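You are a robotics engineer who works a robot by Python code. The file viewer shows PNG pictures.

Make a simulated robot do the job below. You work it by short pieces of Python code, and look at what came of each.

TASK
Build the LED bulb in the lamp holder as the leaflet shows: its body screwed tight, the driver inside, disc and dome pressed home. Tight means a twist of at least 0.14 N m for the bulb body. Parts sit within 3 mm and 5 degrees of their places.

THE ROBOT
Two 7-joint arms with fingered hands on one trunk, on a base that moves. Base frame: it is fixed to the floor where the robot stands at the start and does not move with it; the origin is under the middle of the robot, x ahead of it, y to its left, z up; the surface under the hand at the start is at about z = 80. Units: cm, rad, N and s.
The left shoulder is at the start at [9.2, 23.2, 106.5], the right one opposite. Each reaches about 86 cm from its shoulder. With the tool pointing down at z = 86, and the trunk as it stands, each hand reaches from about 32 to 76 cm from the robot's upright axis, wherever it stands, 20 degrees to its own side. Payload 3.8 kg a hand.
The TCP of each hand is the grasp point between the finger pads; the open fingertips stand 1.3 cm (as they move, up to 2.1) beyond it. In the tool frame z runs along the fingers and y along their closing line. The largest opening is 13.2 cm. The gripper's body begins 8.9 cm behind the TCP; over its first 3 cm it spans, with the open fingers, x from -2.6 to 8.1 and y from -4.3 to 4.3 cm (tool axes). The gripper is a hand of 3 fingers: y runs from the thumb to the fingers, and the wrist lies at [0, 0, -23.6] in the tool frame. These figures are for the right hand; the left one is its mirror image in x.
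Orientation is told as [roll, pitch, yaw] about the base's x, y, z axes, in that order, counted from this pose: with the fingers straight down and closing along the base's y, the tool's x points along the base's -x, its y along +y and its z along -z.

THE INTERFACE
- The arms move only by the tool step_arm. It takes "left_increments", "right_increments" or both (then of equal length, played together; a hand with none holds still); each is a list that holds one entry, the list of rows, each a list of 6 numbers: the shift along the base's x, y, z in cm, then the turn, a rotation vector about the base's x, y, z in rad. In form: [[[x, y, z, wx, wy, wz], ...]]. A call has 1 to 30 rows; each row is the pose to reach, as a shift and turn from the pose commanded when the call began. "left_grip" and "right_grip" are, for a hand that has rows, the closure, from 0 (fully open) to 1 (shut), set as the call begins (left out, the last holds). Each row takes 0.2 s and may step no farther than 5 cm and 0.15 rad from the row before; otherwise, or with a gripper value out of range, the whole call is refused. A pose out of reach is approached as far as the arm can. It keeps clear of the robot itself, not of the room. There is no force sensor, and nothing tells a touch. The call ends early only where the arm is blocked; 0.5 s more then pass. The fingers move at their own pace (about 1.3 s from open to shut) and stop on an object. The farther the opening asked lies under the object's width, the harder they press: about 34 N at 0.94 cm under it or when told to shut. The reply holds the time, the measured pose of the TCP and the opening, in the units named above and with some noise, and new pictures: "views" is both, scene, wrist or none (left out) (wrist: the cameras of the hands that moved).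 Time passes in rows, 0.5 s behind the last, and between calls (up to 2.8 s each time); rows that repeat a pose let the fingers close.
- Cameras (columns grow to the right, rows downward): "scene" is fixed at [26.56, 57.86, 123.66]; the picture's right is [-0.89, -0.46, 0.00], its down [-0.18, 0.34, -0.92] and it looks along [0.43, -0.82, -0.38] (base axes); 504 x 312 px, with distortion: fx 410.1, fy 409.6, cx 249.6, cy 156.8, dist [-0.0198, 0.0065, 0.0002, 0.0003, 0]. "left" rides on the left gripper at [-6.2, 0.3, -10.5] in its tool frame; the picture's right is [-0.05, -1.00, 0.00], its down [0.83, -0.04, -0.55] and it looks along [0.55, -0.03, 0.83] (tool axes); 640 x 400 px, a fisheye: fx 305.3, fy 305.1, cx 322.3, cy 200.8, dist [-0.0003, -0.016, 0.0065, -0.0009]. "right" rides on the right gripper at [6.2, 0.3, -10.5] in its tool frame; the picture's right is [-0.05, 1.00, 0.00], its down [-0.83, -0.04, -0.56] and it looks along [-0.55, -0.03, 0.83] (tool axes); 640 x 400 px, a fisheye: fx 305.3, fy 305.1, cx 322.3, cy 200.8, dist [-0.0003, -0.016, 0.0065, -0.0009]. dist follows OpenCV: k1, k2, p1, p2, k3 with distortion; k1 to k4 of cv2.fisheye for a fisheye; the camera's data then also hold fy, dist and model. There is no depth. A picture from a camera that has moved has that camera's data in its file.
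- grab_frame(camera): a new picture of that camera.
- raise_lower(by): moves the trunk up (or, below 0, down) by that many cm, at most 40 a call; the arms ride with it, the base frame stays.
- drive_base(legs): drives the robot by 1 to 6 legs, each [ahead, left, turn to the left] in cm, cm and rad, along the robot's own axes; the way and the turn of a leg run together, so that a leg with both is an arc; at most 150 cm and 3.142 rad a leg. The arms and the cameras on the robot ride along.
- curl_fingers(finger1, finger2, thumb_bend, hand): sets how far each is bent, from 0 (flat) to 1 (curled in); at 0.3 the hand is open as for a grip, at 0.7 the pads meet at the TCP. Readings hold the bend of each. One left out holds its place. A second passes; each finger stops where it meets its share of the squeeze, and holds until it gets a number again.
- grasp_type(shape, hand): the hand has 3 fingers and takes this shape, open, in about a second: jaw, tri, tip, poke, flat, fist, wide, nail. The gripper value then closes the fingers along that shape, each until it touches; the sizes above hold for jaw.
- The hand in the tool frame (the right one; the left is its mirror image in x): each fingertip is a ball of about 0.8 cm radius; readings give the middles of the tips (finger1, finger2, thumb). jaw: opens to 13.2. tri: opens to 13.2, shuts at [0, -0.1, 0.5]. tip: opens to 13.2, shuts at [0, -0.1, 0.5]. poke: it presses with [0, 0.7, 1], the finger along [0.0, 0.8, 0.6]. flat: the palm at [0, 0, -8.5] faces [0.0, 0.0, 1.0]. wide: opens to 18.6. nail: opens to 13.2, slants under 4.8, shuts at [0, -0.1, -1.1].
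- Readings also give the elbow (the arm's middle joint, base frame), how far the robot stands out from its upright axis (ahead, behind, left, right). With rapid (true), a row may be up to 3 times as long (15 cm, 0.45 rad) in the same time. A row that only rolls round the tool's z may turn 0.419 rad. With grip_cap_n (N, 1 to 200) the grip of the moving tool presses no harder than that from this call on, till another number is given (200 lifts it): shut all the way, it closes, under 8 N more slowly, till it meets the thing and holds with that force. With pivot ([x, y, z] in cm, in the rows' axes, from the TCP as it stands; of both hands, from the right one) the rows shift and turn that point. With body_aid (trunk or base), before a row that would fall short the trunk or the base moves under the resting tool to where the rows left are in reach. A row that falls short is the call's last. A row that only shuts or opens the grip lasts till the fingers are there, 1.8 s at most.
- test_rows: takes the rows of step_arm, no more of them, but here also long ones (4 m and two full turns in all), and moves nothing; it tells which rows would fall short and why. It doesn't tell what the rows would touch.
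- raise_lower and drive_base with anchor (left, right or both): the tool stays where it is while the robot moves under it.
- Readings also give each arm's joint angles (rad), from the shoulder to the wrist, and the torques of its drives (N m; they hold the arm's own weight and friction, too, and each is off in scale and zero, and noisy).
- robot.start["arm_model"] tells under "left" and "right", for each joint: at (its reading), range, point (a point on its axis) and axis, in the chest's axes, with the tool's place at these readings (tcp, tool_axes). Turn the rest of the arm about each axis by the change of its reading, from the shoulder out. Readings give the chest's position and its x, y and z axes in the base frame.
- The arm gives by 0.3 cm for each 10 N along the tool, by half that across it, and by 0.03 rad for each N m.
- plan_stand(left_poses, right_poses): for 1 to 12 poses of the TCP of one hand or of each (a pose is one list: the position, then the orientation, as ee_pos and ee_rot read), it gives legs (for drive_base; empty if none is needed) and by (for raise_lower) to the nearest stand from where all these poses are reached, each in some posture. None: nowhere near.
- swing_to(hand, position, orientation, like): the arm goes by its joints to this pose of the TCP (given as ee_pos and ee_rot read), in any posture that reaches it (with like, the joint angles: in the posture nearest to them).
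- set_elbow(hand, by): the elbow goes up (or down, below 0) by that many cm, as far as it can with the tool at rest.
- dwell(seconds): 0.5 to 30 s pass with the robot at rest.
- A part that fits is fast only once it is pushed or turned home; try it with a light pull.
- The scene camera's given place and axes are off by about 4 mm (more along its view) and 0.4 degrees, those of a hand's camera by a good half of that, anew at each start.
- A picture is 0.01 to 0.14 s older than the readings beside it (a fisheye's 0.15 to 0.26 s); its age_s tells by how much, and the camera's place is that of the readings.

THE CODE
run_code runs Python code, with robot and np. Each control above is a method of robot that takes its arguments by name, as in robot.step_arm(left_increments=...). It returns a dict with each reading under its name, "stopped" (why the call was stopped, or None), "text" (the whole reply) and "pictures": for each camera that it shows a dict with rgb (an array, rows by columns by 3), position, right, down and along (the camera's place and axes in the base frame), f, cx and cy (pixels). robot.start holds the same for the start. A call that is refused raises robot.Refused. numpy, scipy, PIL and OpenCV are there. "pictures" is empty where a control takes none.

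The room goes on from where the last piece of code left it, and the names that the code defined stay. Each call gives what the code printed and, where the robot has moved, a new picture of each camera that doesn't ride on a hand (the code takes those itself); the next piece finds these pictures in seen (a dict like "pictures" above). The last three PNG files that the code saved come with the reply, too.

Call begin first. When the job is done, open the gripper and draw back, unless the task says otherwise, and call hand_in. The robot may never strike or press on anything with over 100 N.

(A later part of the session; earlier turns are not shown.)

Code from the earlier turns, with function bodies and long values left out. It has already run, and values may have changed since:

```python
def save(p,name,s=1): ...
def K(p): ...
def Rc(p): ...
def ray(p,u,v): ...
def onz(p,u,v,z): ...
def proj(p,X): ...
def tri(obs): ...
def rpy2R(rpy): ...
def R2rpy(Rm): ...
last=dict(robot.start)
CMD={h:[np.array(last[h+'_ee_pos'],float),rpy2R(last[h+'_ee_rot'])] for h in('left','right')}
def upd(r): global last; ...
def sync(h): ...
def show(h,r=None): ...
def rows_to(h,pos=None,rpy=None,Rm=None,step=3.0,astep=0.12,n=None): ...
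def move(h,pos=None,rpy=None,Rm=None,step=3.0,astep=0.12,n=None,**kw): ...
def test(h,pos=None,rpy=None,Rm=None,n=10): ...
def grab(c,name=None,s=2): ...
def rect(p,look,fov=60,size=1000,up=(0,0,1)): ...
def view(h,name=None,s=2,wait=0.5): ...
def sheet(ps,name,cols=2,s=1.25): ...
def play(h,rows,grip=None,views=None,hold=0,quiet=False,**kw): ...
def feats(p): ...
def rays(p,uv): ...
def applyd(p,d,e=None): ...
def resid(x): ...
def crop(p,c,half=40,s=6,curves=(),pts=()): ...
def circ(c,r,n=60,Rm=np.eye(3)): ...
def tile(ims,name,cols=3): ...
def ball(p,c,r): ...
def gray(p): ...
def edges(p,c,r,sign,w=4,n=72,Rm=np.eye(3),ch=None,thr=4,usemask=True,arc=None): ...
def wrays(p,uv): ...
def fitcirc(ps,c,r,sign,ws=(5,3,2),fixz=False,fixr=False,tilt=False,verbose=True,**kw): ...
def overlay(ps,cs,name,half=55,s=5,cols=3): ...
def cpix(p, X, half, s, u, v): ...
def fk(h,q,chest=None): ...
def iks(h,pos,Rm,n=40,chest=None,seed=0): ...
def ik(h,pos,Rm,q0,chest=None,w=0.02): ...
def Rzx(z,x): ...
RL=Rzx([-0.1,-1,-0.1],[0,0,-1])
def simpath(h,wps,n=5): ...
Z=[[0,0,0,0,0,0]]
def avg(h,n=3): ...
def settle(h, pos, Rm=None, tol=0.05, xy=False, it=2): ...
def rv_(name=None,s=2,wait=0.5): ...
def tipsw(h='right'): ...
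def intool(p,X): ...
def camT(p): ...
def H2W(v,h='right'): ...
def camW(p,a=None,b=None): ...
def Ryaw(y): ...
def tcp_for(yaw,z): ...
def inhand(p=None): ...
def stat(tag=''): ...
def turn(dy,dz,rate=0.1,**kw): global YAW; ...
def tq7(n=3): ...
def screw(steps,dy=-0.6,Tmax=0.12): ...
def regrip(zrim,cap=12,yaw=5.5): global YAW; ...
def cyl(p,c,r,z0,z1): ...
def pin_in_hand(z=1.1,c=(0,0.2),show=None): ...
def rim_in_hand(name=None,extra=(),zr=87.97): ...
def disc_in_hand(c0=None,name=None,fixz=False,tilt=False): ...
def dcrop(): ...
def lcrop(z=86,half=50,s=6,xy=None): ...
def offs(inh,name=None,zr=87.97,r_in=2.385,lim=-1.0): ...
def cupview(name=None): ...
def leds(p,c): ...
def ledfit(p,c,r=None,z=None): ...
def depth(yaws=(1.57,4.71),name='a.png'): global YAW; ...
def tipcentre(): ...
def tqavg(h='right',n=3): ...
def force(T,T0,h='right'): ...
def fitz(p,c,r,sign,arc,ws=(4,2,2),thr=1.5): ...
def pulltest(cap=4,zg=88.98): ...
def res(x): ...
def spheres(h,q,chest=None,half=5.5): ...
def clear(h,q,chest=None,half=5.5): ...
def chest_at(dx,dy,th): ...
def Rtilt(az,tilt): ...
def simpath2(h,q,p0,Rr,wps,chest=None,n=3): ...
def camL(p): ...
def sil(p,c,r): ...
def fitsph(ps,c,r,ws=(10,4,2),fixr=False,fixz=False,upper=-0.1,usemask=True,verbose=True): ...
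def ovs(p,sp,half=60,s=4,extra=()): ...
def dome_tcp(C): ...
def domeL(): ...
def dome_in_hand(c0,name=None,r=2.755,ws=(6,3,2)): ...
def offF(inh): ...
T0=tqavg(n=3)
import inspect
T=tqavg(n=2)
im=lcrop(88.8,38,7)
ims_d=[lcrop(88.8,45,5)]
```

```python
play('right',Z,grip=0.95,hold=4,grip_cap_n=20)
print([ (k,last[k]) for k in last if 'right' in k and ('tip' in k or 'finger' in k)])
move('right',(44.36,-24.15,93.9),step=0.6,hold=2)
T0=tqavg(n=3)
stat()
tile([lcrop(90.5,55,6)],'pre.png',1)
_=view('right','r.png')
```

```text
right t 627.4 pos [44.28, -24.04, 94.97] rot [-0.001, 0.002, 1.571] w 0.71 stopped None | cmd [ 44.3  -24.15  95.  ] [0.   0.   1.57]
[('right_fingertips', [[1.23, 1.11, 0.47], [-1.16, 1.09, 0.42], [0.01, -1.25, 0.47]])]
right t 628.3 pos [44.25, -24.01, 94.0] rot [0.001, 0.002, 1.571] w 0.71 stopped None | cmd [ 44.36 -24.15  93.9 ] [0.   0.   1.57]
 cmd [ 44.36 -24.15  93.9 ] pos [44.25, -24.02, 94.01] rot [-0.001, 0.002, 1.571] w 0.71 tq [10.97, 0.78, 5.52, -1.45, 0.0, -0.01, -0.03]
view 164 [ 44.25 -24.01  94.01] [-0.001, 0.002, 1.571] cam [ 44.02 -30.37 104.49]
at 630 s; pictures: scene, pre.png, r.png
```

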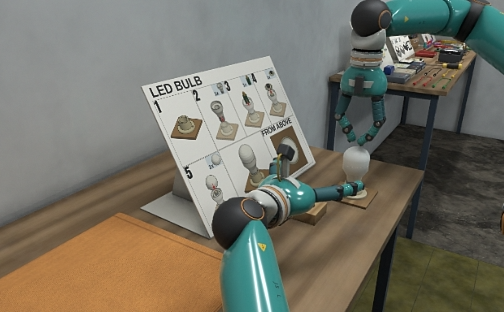

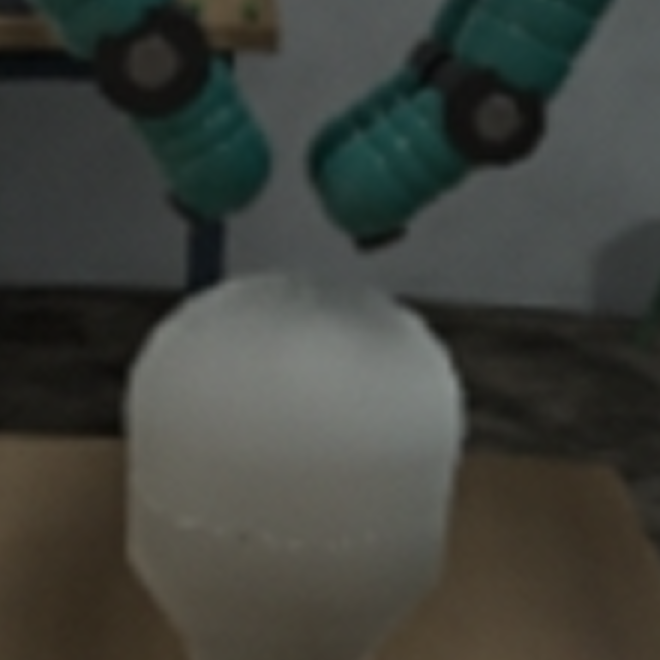

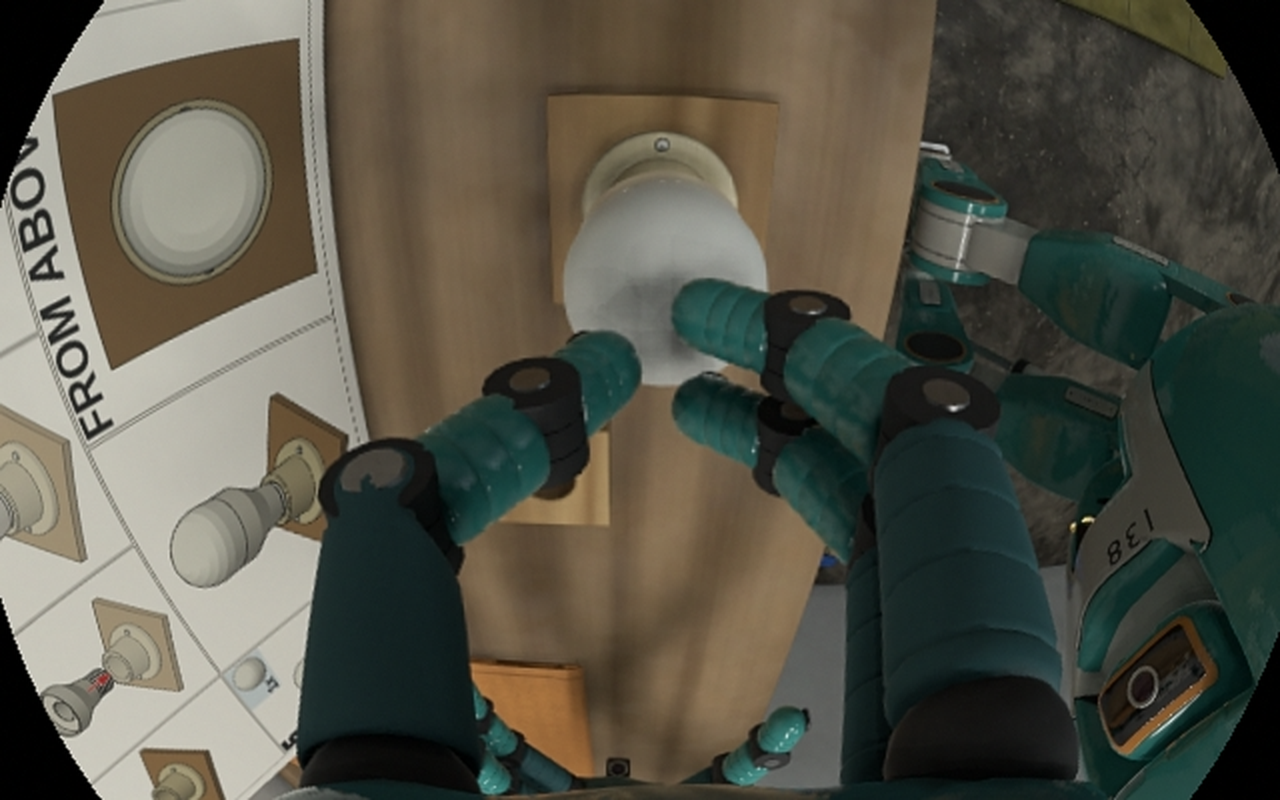

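```python
play('right',Z,grip=1.0,hold=3,grip_cap_n=30)
print(last['right_fingertips'],last['right_gripper_width'])
move('right',(44.33,-24.17,93.6),step=0.3,hold=1)
T0=tqavg(n=3)
ims_p=[lcrop(89.8,48,4)]
z=93.6
for i in range(14):
    z-=0.2
    move('right',(44.33,-24.17,z),n=1,hold=1,quiet=True)
    F=force(tqavg(n=2),T0)
    print(round(z,2),last['right_ee_pos'],last['right_ee_rot'],F.round(1),last['right_gripper_width'],last['right_fingertips'])
    if i%2==1: ims_p.append(lcrop(89.8,48,4))
    if F[2]<-18 or last['right_gripper_width']>1.3: break
ims_p.append(lcrop(89.8,48,4))
tile(ims_p,'press.png',4)
```

```text
right t 631.8 pos [44.25, -24.01, 94.01] rot [-0.001, 0.002, 1.571] w 0.02 stopped None | cmd [ 44.36 -24.15  93.9 ] [0.   0.   1.57]
[[1.09, 0.01, 0.37], [-1.16, 0.09, 0.27], [0.05, 0.08, 0.0]] 0.02
right t 632.6 pos [44.17, -23.91, 93.53] rot [-0.001, 0.002, 1.572] w 0.02 stopped None | cmd [ 44.33 -24.17  93.6 ] [0.   0.   1.57]
93.4 [44.17, -24.0, 93.51] [-0.001, 0.002, 1.571] [-0.1  0.1 -0.4] 0.02 [[1.09, 0.01, 0.37], [-1.16, 0.09, 0.27], [0.05, 0.08, 0.0]]
93.2 [44.03, -23.94, 93.18] [-0.001, 0.002, 1.571] [-0.2 -0.1 -0. ] 0.02 [[1.09, 0.01, 0.37], [-1.16, 0.09, 0.27], [0.05, 0.08, 0.0]]
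93.0 [44.19, -23.97, 92.96] [-0.001, 0.002, 1.571] [-0.2  0.1  0. ] 0.02 [[1.09, 0.01, 0.37], [-1.16, 0.09, 0.27], [0.05, 0.08, 0.0]]
92.8 [44.18, -23.98, 92.77] [-0.001, 0.002, 1.571] [-0.1  0.1  0.1] 0.02 [[1.09, 0.01, 0.37], [-1.16, 0.09, 0.27], [0.05, 0.08, 0.0]]
92.6 [44.28, -24.1, 92.74] [-0.003, 0.002, 1.569] [-1.6 -0.6 -2.6] 0.02 [[1.09, 0.01, 0.37], [-1.16, 0.09, 0.27], [0.05, 0.08, 0.0]]
92.4 [44.29, -23.99, 92.66] [-0.003, 0.002, 1.569] [-1.3  0.3 -6.1] 0.02 [[1.09, 0.01, 0.37], [-1.16, 0.09, 0.27], [0.05, 0.08, 0.0]]
92.2 [44.32, -23.99, 92.63] [-0.006, 0.001, 1.57] [ -2.3   0.4 -10. ] 0.02 [[1.17, -0.11, 0.29], [-1.16, 0.09, 0.27], [0.05, 0.08, 0.0]]
92.0 [44.36, -24.08, 92.55] [-0.006, 0.0, 1.57] [ -2.5   0.8 -14. ] 0.02 [[1.22, -0.15, 0.17], [-1.25, -0.01, 0.15], [0.02, 0.28, -0.12]]
91.8 [44.41, -23.93, 92.45] [-0.006, 0.0, 1.57] [ -2.2   1.2 -15.8] 0.02 [[1.22, -0.15, 0.17], [-1.25, -0.01, 0.15], [0.02, 0.28, -0.12]]
91.6 [44.41, -23.94, 92.44] [-0.008, -0.002, 1.57] [ -3.1   0.9 -18.2] 0.02 [[1.22, -0.15, 0.17], [-1.25, -0.01, 0.15], [0.02, 0.28, -0.12]]
at 649 s; pictures: scene, press.png
```

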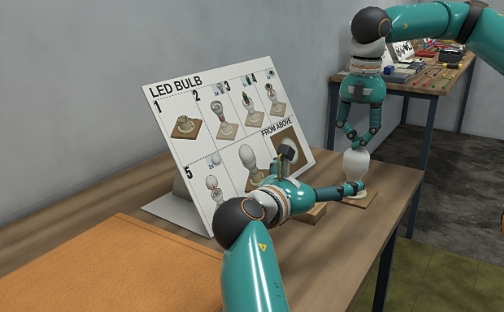

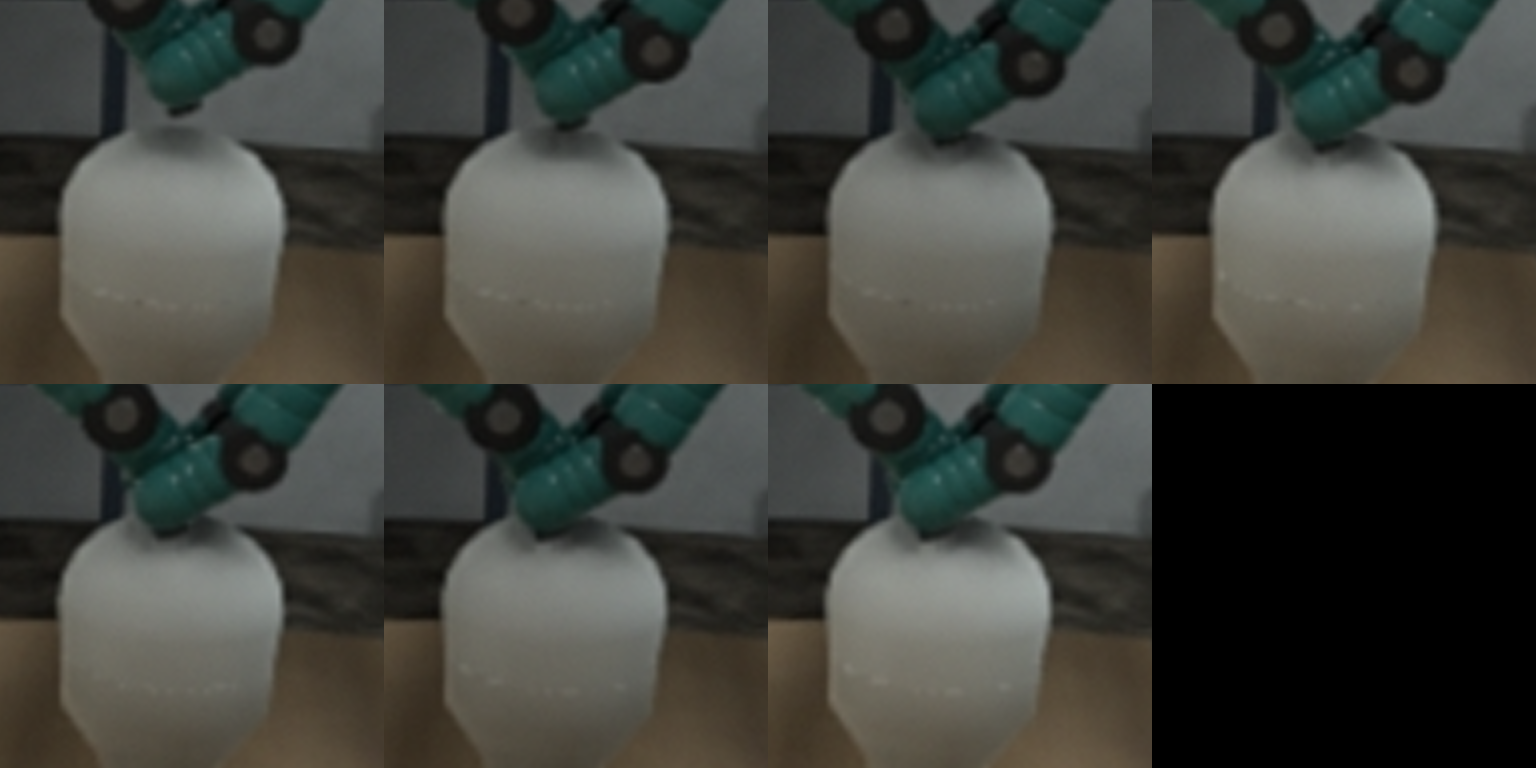

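```python
ims_p=[]
for i in range(6):
    z-=0.2
    move('right',(44.2,-24.2,z),n=1,hold=1,quiet=True)
    F=force(tqavg(n=2),T0)
    print(round(z,2),last['right_ee_pos'],last['right_ee_rot'],F.round(1),last['right_gripper_width'],last['right_fingertips'])
    ims_p.append(lcrop(89.8,48,4))
    if F[2]<-27 or last['right_gripper_width']>1.0 or last['right_ee_pos'][2]<92.0 or last['right_ee_pos'][2]-z>1.45: break
move('right',(44.25,-24.17,92.8),n=3,quiet=True)
move('right',(44.25,-24.17,95.0),n=2,hold=1)
ims_p.append(lcrop(89.8,48,4))
tile(ims_p,'press.png',4)
```

```text
91.4 [44.41, -23.93, 92.43] [-0.014, -0.003, 1.571] [ -5.5   2.2 -22.5] 0.02 [[1.22, -0.15, 0.17], [-1.25, -0.01, 0.15], [0.02, 0.28, -0.12]]
91.2 [44.45, -23.93, 92.51] [-0.016, -0.003, 1.569] [ -5.8   3.2 -28.1] 0.02 [[1.22, -0.15, 0.17], [-1.17, -0.04, 0.15], [0.03, 0.35, -0.15]]
right t 654.3 pos [44.1, -24.06, 94.89] rot [-0.001, 0.002, 1.572] w 0.02 stopped None | cmd [ 44.25 -24.17  95.  ] [0.   0.   1.57]
at 654 s; pictures: scene, press.png
```

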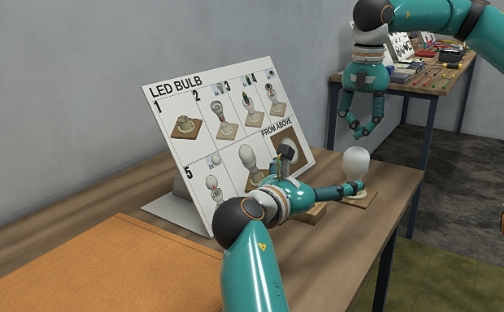

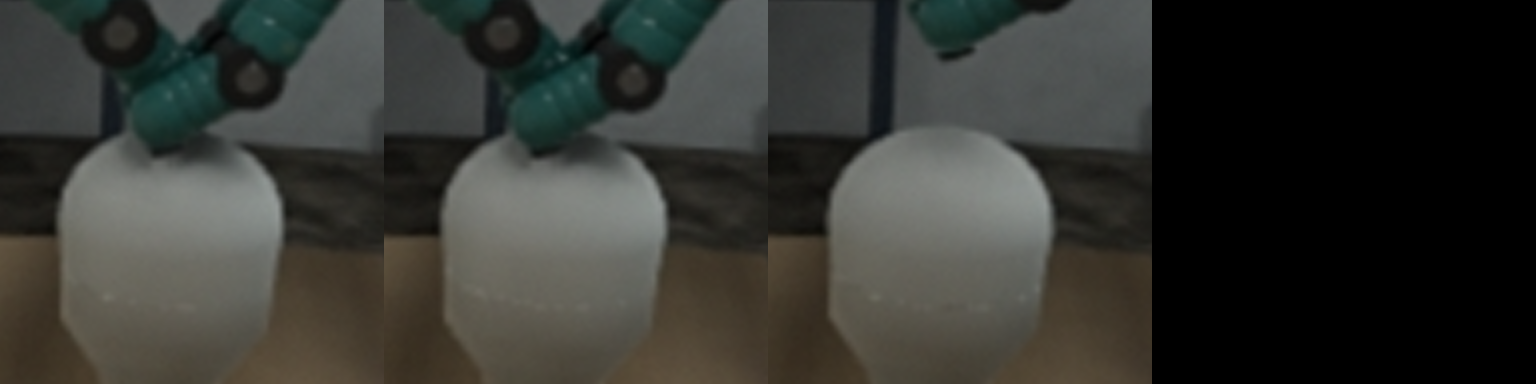

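```python
play('right',Z,grip=0.33,hold=4,grip_cap_n=7)
move('right',(44.15,-24.22,91.0),step=1.5,quiet=True)
move('right',(44.15,-24.22,89.3),step=0.7,hold=1)
print('dome in hand',dome_in_hand((0,0.1,0.2)))
move('right',(44.15,-24.22,89.45),n=1,hold=1)
T0=tqavg(n=3)
print('dome in hand',dome_in_hand((0,0.1,0.3),'dih.png'))
ims_q=[lcrop(88.8,45,5)]
tile(ims_q,'pull.png',1)
```

```text
right t 656.2 pos [44.1, -24.05, 94.85] rot [-0.001, 0.002, 1.572] w 8.65 stopped None | cmd [ 44.25 -24.17  95.  ] [0.   0.   1.57]
right t 658.1 pos [44.1, -24.27, 89.16] rot [0.001, 0.002, 1.572] w 8.65 stopped None | cmd [ 44.15 -24.22  89.3 ] [0.   0.   1.57]
view 165 [ 44.09 -24.26  89.18] [-0.001, 0.002, 1.572] cam [ 43.79 -30.47  99.72]
sphere [-0.016  0.079 -0.068  2.755] 49 0.016
dome in hand [-0.016  0.079 -0.068]
right t 659.1 pos [43.99, -24.19, 89.35] rot [-0.001, 0.002, 1.572] w 8.65 stopped None | cmd [ 44.15 -24.22  89.45] [0.   0.   1.57]
view 166 [ 43.99 -24.18  89.35] [-0.001, 0.002, 1.572] cam [ 43.74 -30.32  99.73]
sphere [ 0.039 -0.009 -0.185  2.755] 49 0.019
dome in hand [ 0.039 -0.009 -0.185]
at 661 s; pictures: scene, dih.png, pull.png
```

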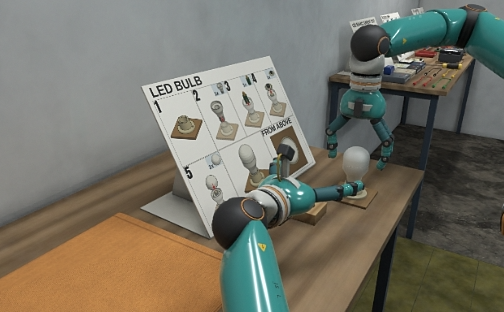

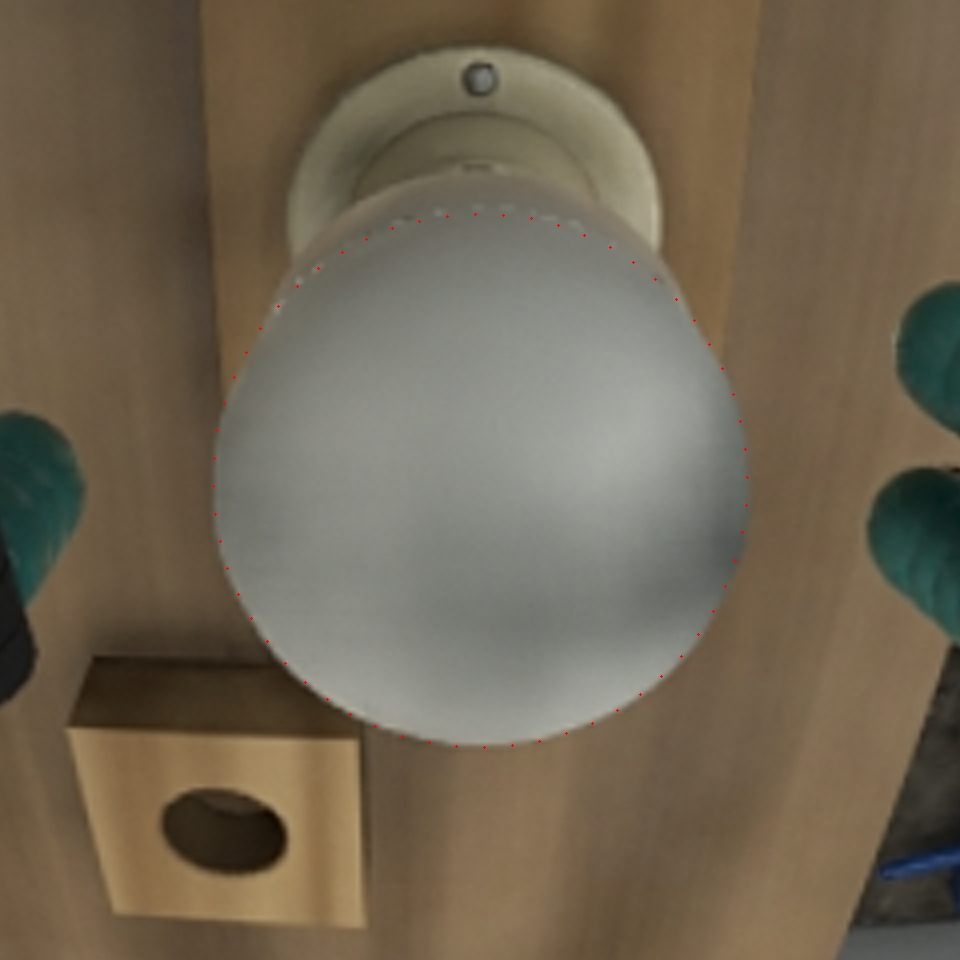

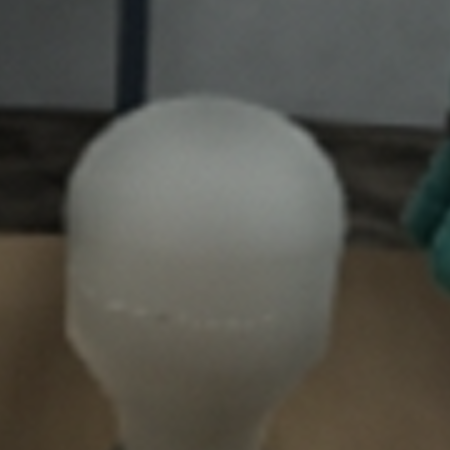

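```python
move('right',(44.22,-24.22,89.7),n=1,hold=1)
T0=tqavg(n=3)
play('right',Z,grip=1.0,hold=14,grip_cap_n=7)
print(force(tqavg(n=2),T0).round(1),last['right_gripper_width'],last['right_fingertips'])
ims_q=[lcrop(88.8,45,5)]
z=89.7
for i in range(3):
    z+=0.12
    move('right',(44.22,-24.22,z),n=1,hold=1,quiet=True)
    F=force(tqavg(n=2),T0)
    print(round(z,2),last['right_ee_pos'],last['right_ee_rot'],F.round(1),last['right_gripper_width'],last['right_fingertips'])
    ims_q.append(lcrop(88.8,45,5))
    if F[2]>3: break
tile(ims_q,'pull.png',4)
```

```text
right t 661.6 pos [44.04, -24.16, 89.73] rot [0.001, 0.002, 1.574] w 8.65 stopped None | cmd [ 44.22 -24.22  89.7 ] [0.   0.   1.57]
right t 668.1 pos [44.02, -24.18, 89.69] rot [-0.001, 0.002, 1.572] w 4.83 stopped None | cmd [ 44.22 -24.22  89.7 ] [0.   0.   1.57]
[ 1.2 -0.1  0.8] 4.83 [[1.18, 3.06, 0.52], [-1.12, 3.19, 0.52], [0.01, -3.47, 0.4]]
89.82 [44.06, -24.17, 89.75] [-0.001, 0.002, 1.572] [2.3 0.6 4.1] 4.82 [[1.23, 3.13, 0.5], [-1.12, 3.19, 0.52], [-0.05, -3.28, 0.46]]
at 671 s; pictures: scene, pull.png
```

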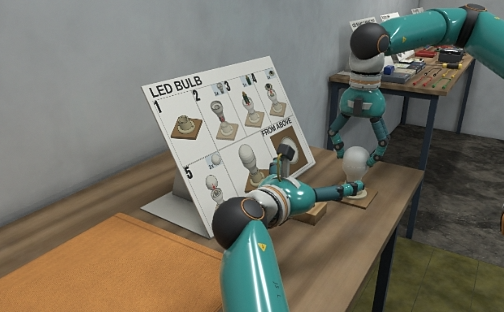

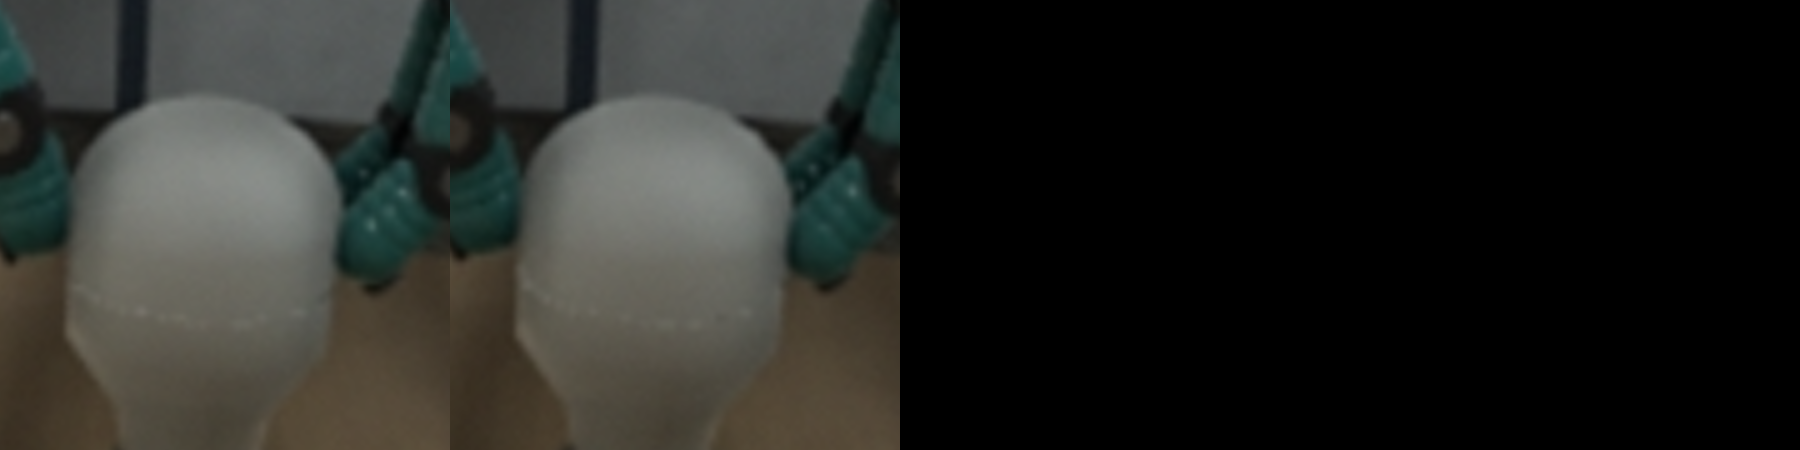

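```python
move('right',(44.18,-24.22,89.6),n=1,hold=1)
play('right',Z,grip=0.3,hold=4)
move('right',(44.2,-24.2,96.0),step=1.5,hold=1)
fin=[lcrop(88.8,45,5) for _ in range(4)]
finm=np.mean(fin,0).astype(np.uint8)
tile([ims_d[-1],finm],'cmp.png',2)
def topedge(im):
    g=im.astype(float).mean(2)[60:140,185:225].mean(1); d=np.gradient(g); i=np.argmax(d); w=np.clip(d[i-6:i+7],0,None); return 60+(w*np.arange(i-6,i+7)).sum()/w.sum()
print('top before press',topedge(ims_d[-1]),'after press',topedge(ims_q[0]),'after pull',[round(topedge(f),2) for f in fin], '(50 px per cm)')
```

```text
right t 671.1 pos [44.07, -24.16, 89.7] rot [-0.001, 0.002, 1.572] w 4.78 stopped None | cmd [ 44.18 -24.22  89.6 ] [0.   0.   1.57]
right t 673.5 pos [44.11, -24.12, 89.68] rot [-0.001, 0.002, 1.572] w 9.14 stopped None | cmd [ 44.18 -24.22  89.6 ] [0.   0.   1.57]
right t 674.9 pos [44.24, -23.99, 96.02] rot [-0.001, 0.002, 1.572] w 9.14 stopped None | cmd [ 44.2 -24.2  96. ] [0.   0.   1.57]
top before press 96.40120014119307 after press 96.34246575342466 after pull [np.float64(96.34), np.float64(96.35), np.float64(96.34), np.float64(96.34)] (50 px per cm)
at 675 s; pictures: scene, cmp.png
```

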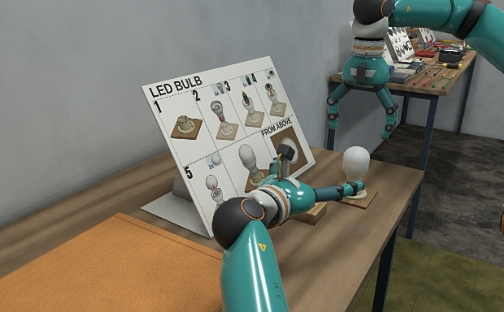

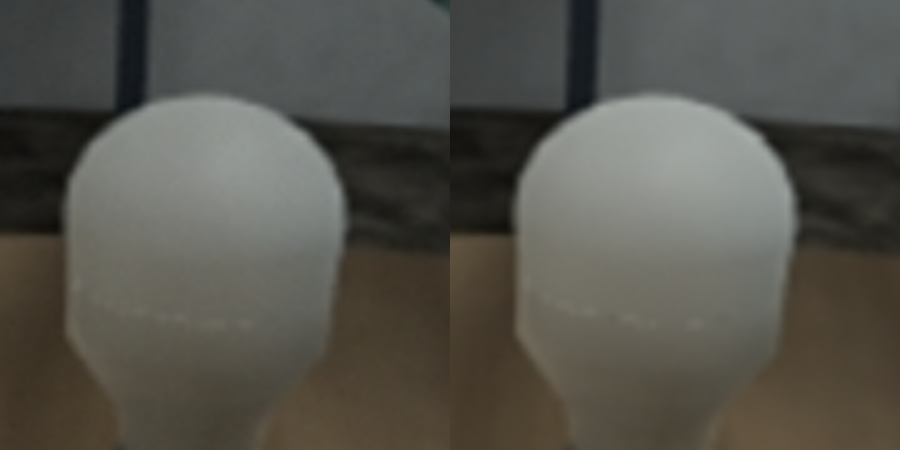

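```python
_=view('left','l_close.png')
move('right',(43,-26,101),step=2.5,grip=0.0,grip_cap_n=200,quiet=True)
move('right',(39,-33,103),step=2.5,hold=1)
move('left',(47,14,93.5),Rm=RL,step=2.5,hold=1)
_=view('left','l.png'); _=view('right','r.png')
```

```text
view 167 [46.53 -4.92 92.21] [0.003, -1.473, -1.672] cam [47.95  4.67 99.54]
right t 677.9 pos [39.05, -32.8, 102.87] rot [-0.001, 0.002, 1.574] w 13.12 stopped None | cmd [ 39. -33. 103.] [0.   0.   1.57]
left t 680.0 pos [47.12, 14.0, 93.76] rot [0.001, -1.473, -1.669] w 13.17 stopped None | cmd [47.  14.  93.5] [ 0.    -1.472 -1.67 ]
view 168 [47.12 13.98 93.76] [0.001, -1.473, -1.669] cam [ 48.54  23.77 100.9 ]
view 169 [ 39.06 -32.8  102.87] [-0.001, 0.002, 1.572] cam [ 38.82 -39.15 113.41]
at 681 s; pictures: scene, l_close.png, l.png, r.png
```

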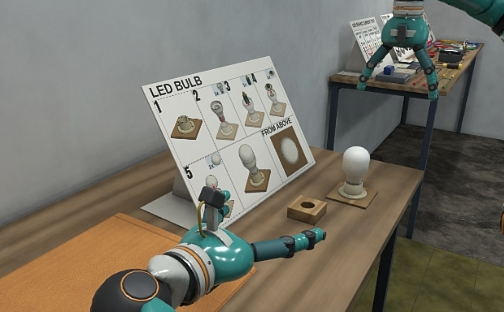

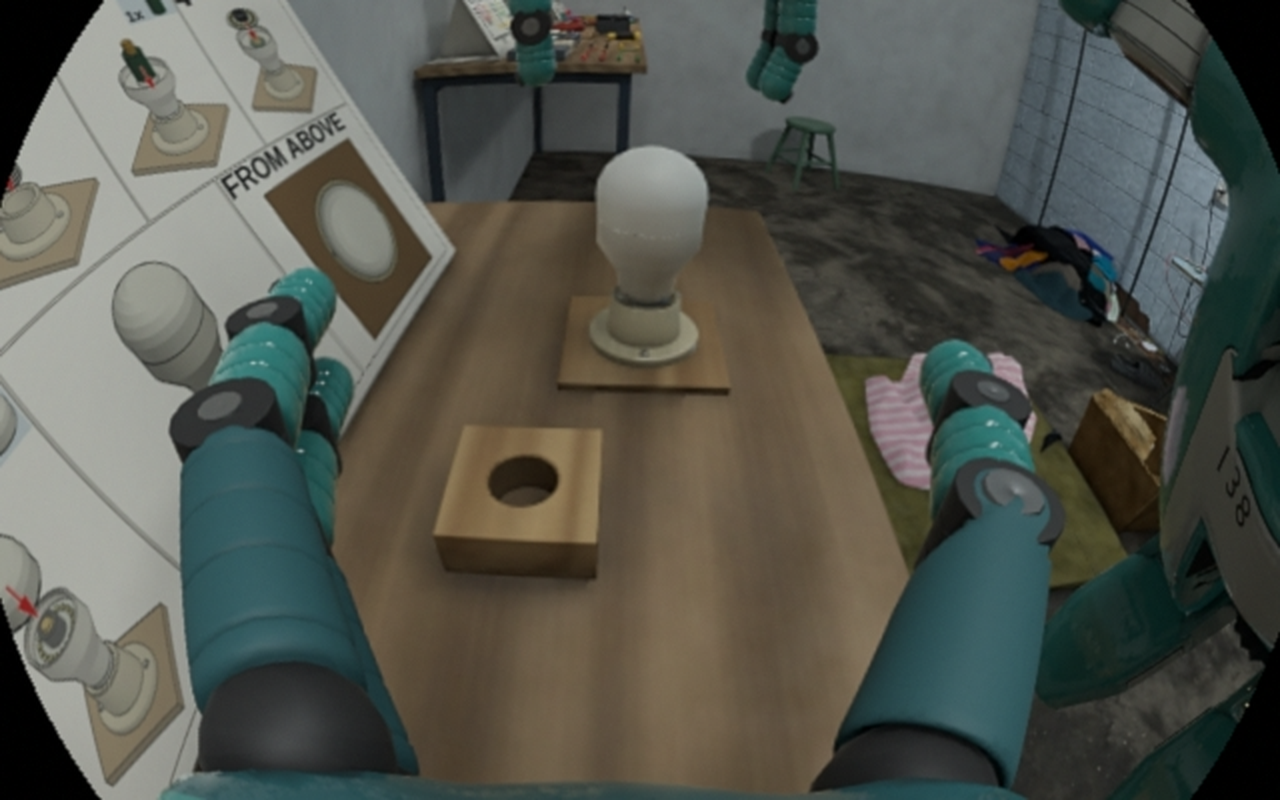

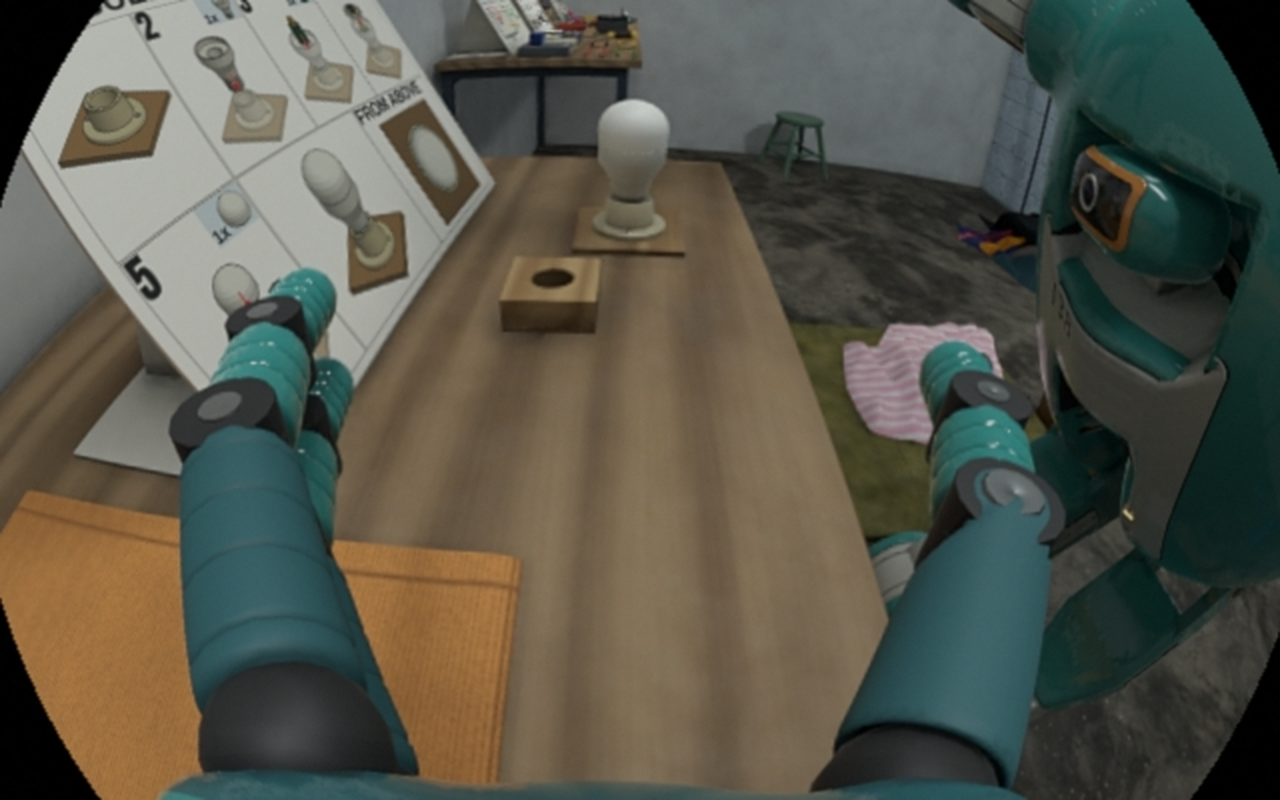

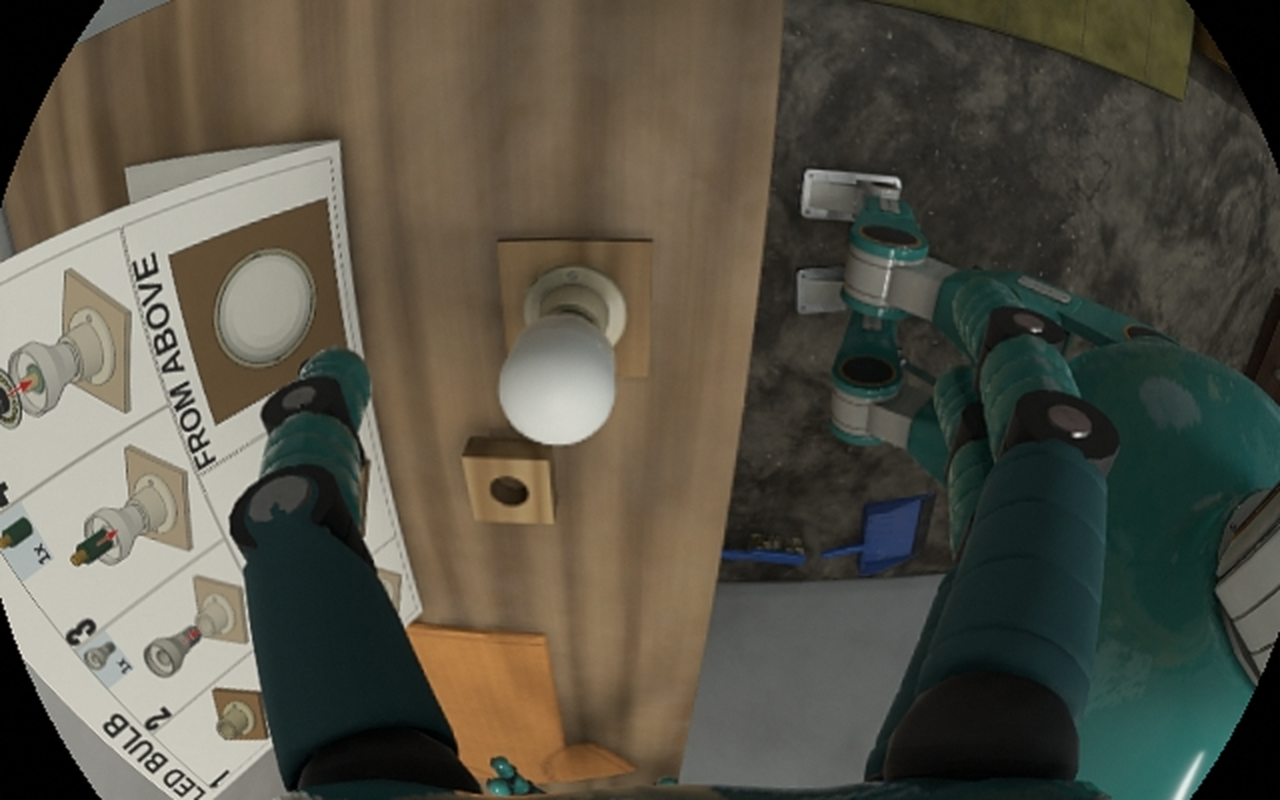

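```python
import cv2
a=robot.start['pictures']['scene']['rgb']; b=robot.grab_frame(camera='scene')['pictures']['scene']['rgb']
up=lambda x: cv2.resize(np.ascontiguousarray(x),None,fx=1.85,fy=1.85,interpolation=cv2.INTER_CUBIC)
tile([up(a),up(b)],'startend.png',2)
```

```text
at 681 s; pictures: startend.png
```

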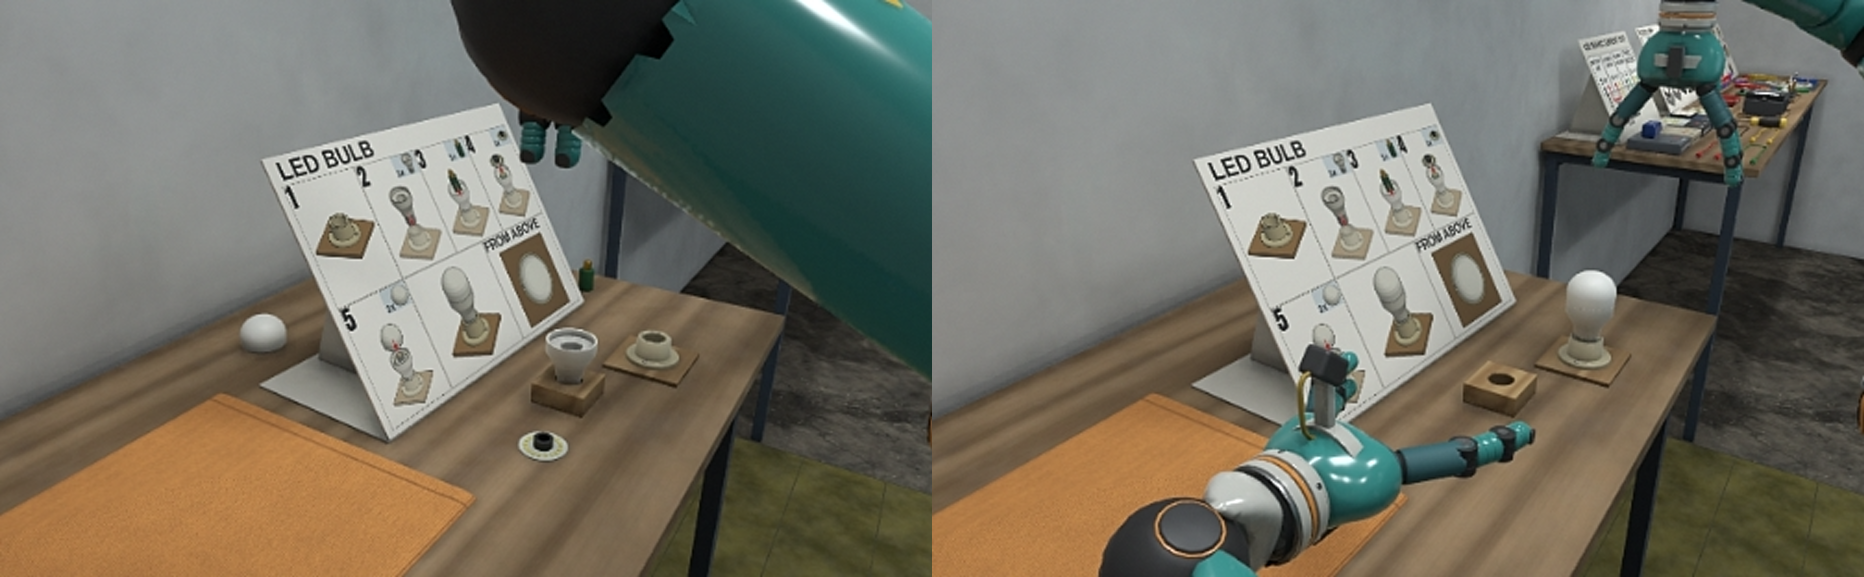

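Request:
hand_in()

```text
Handed in.
```

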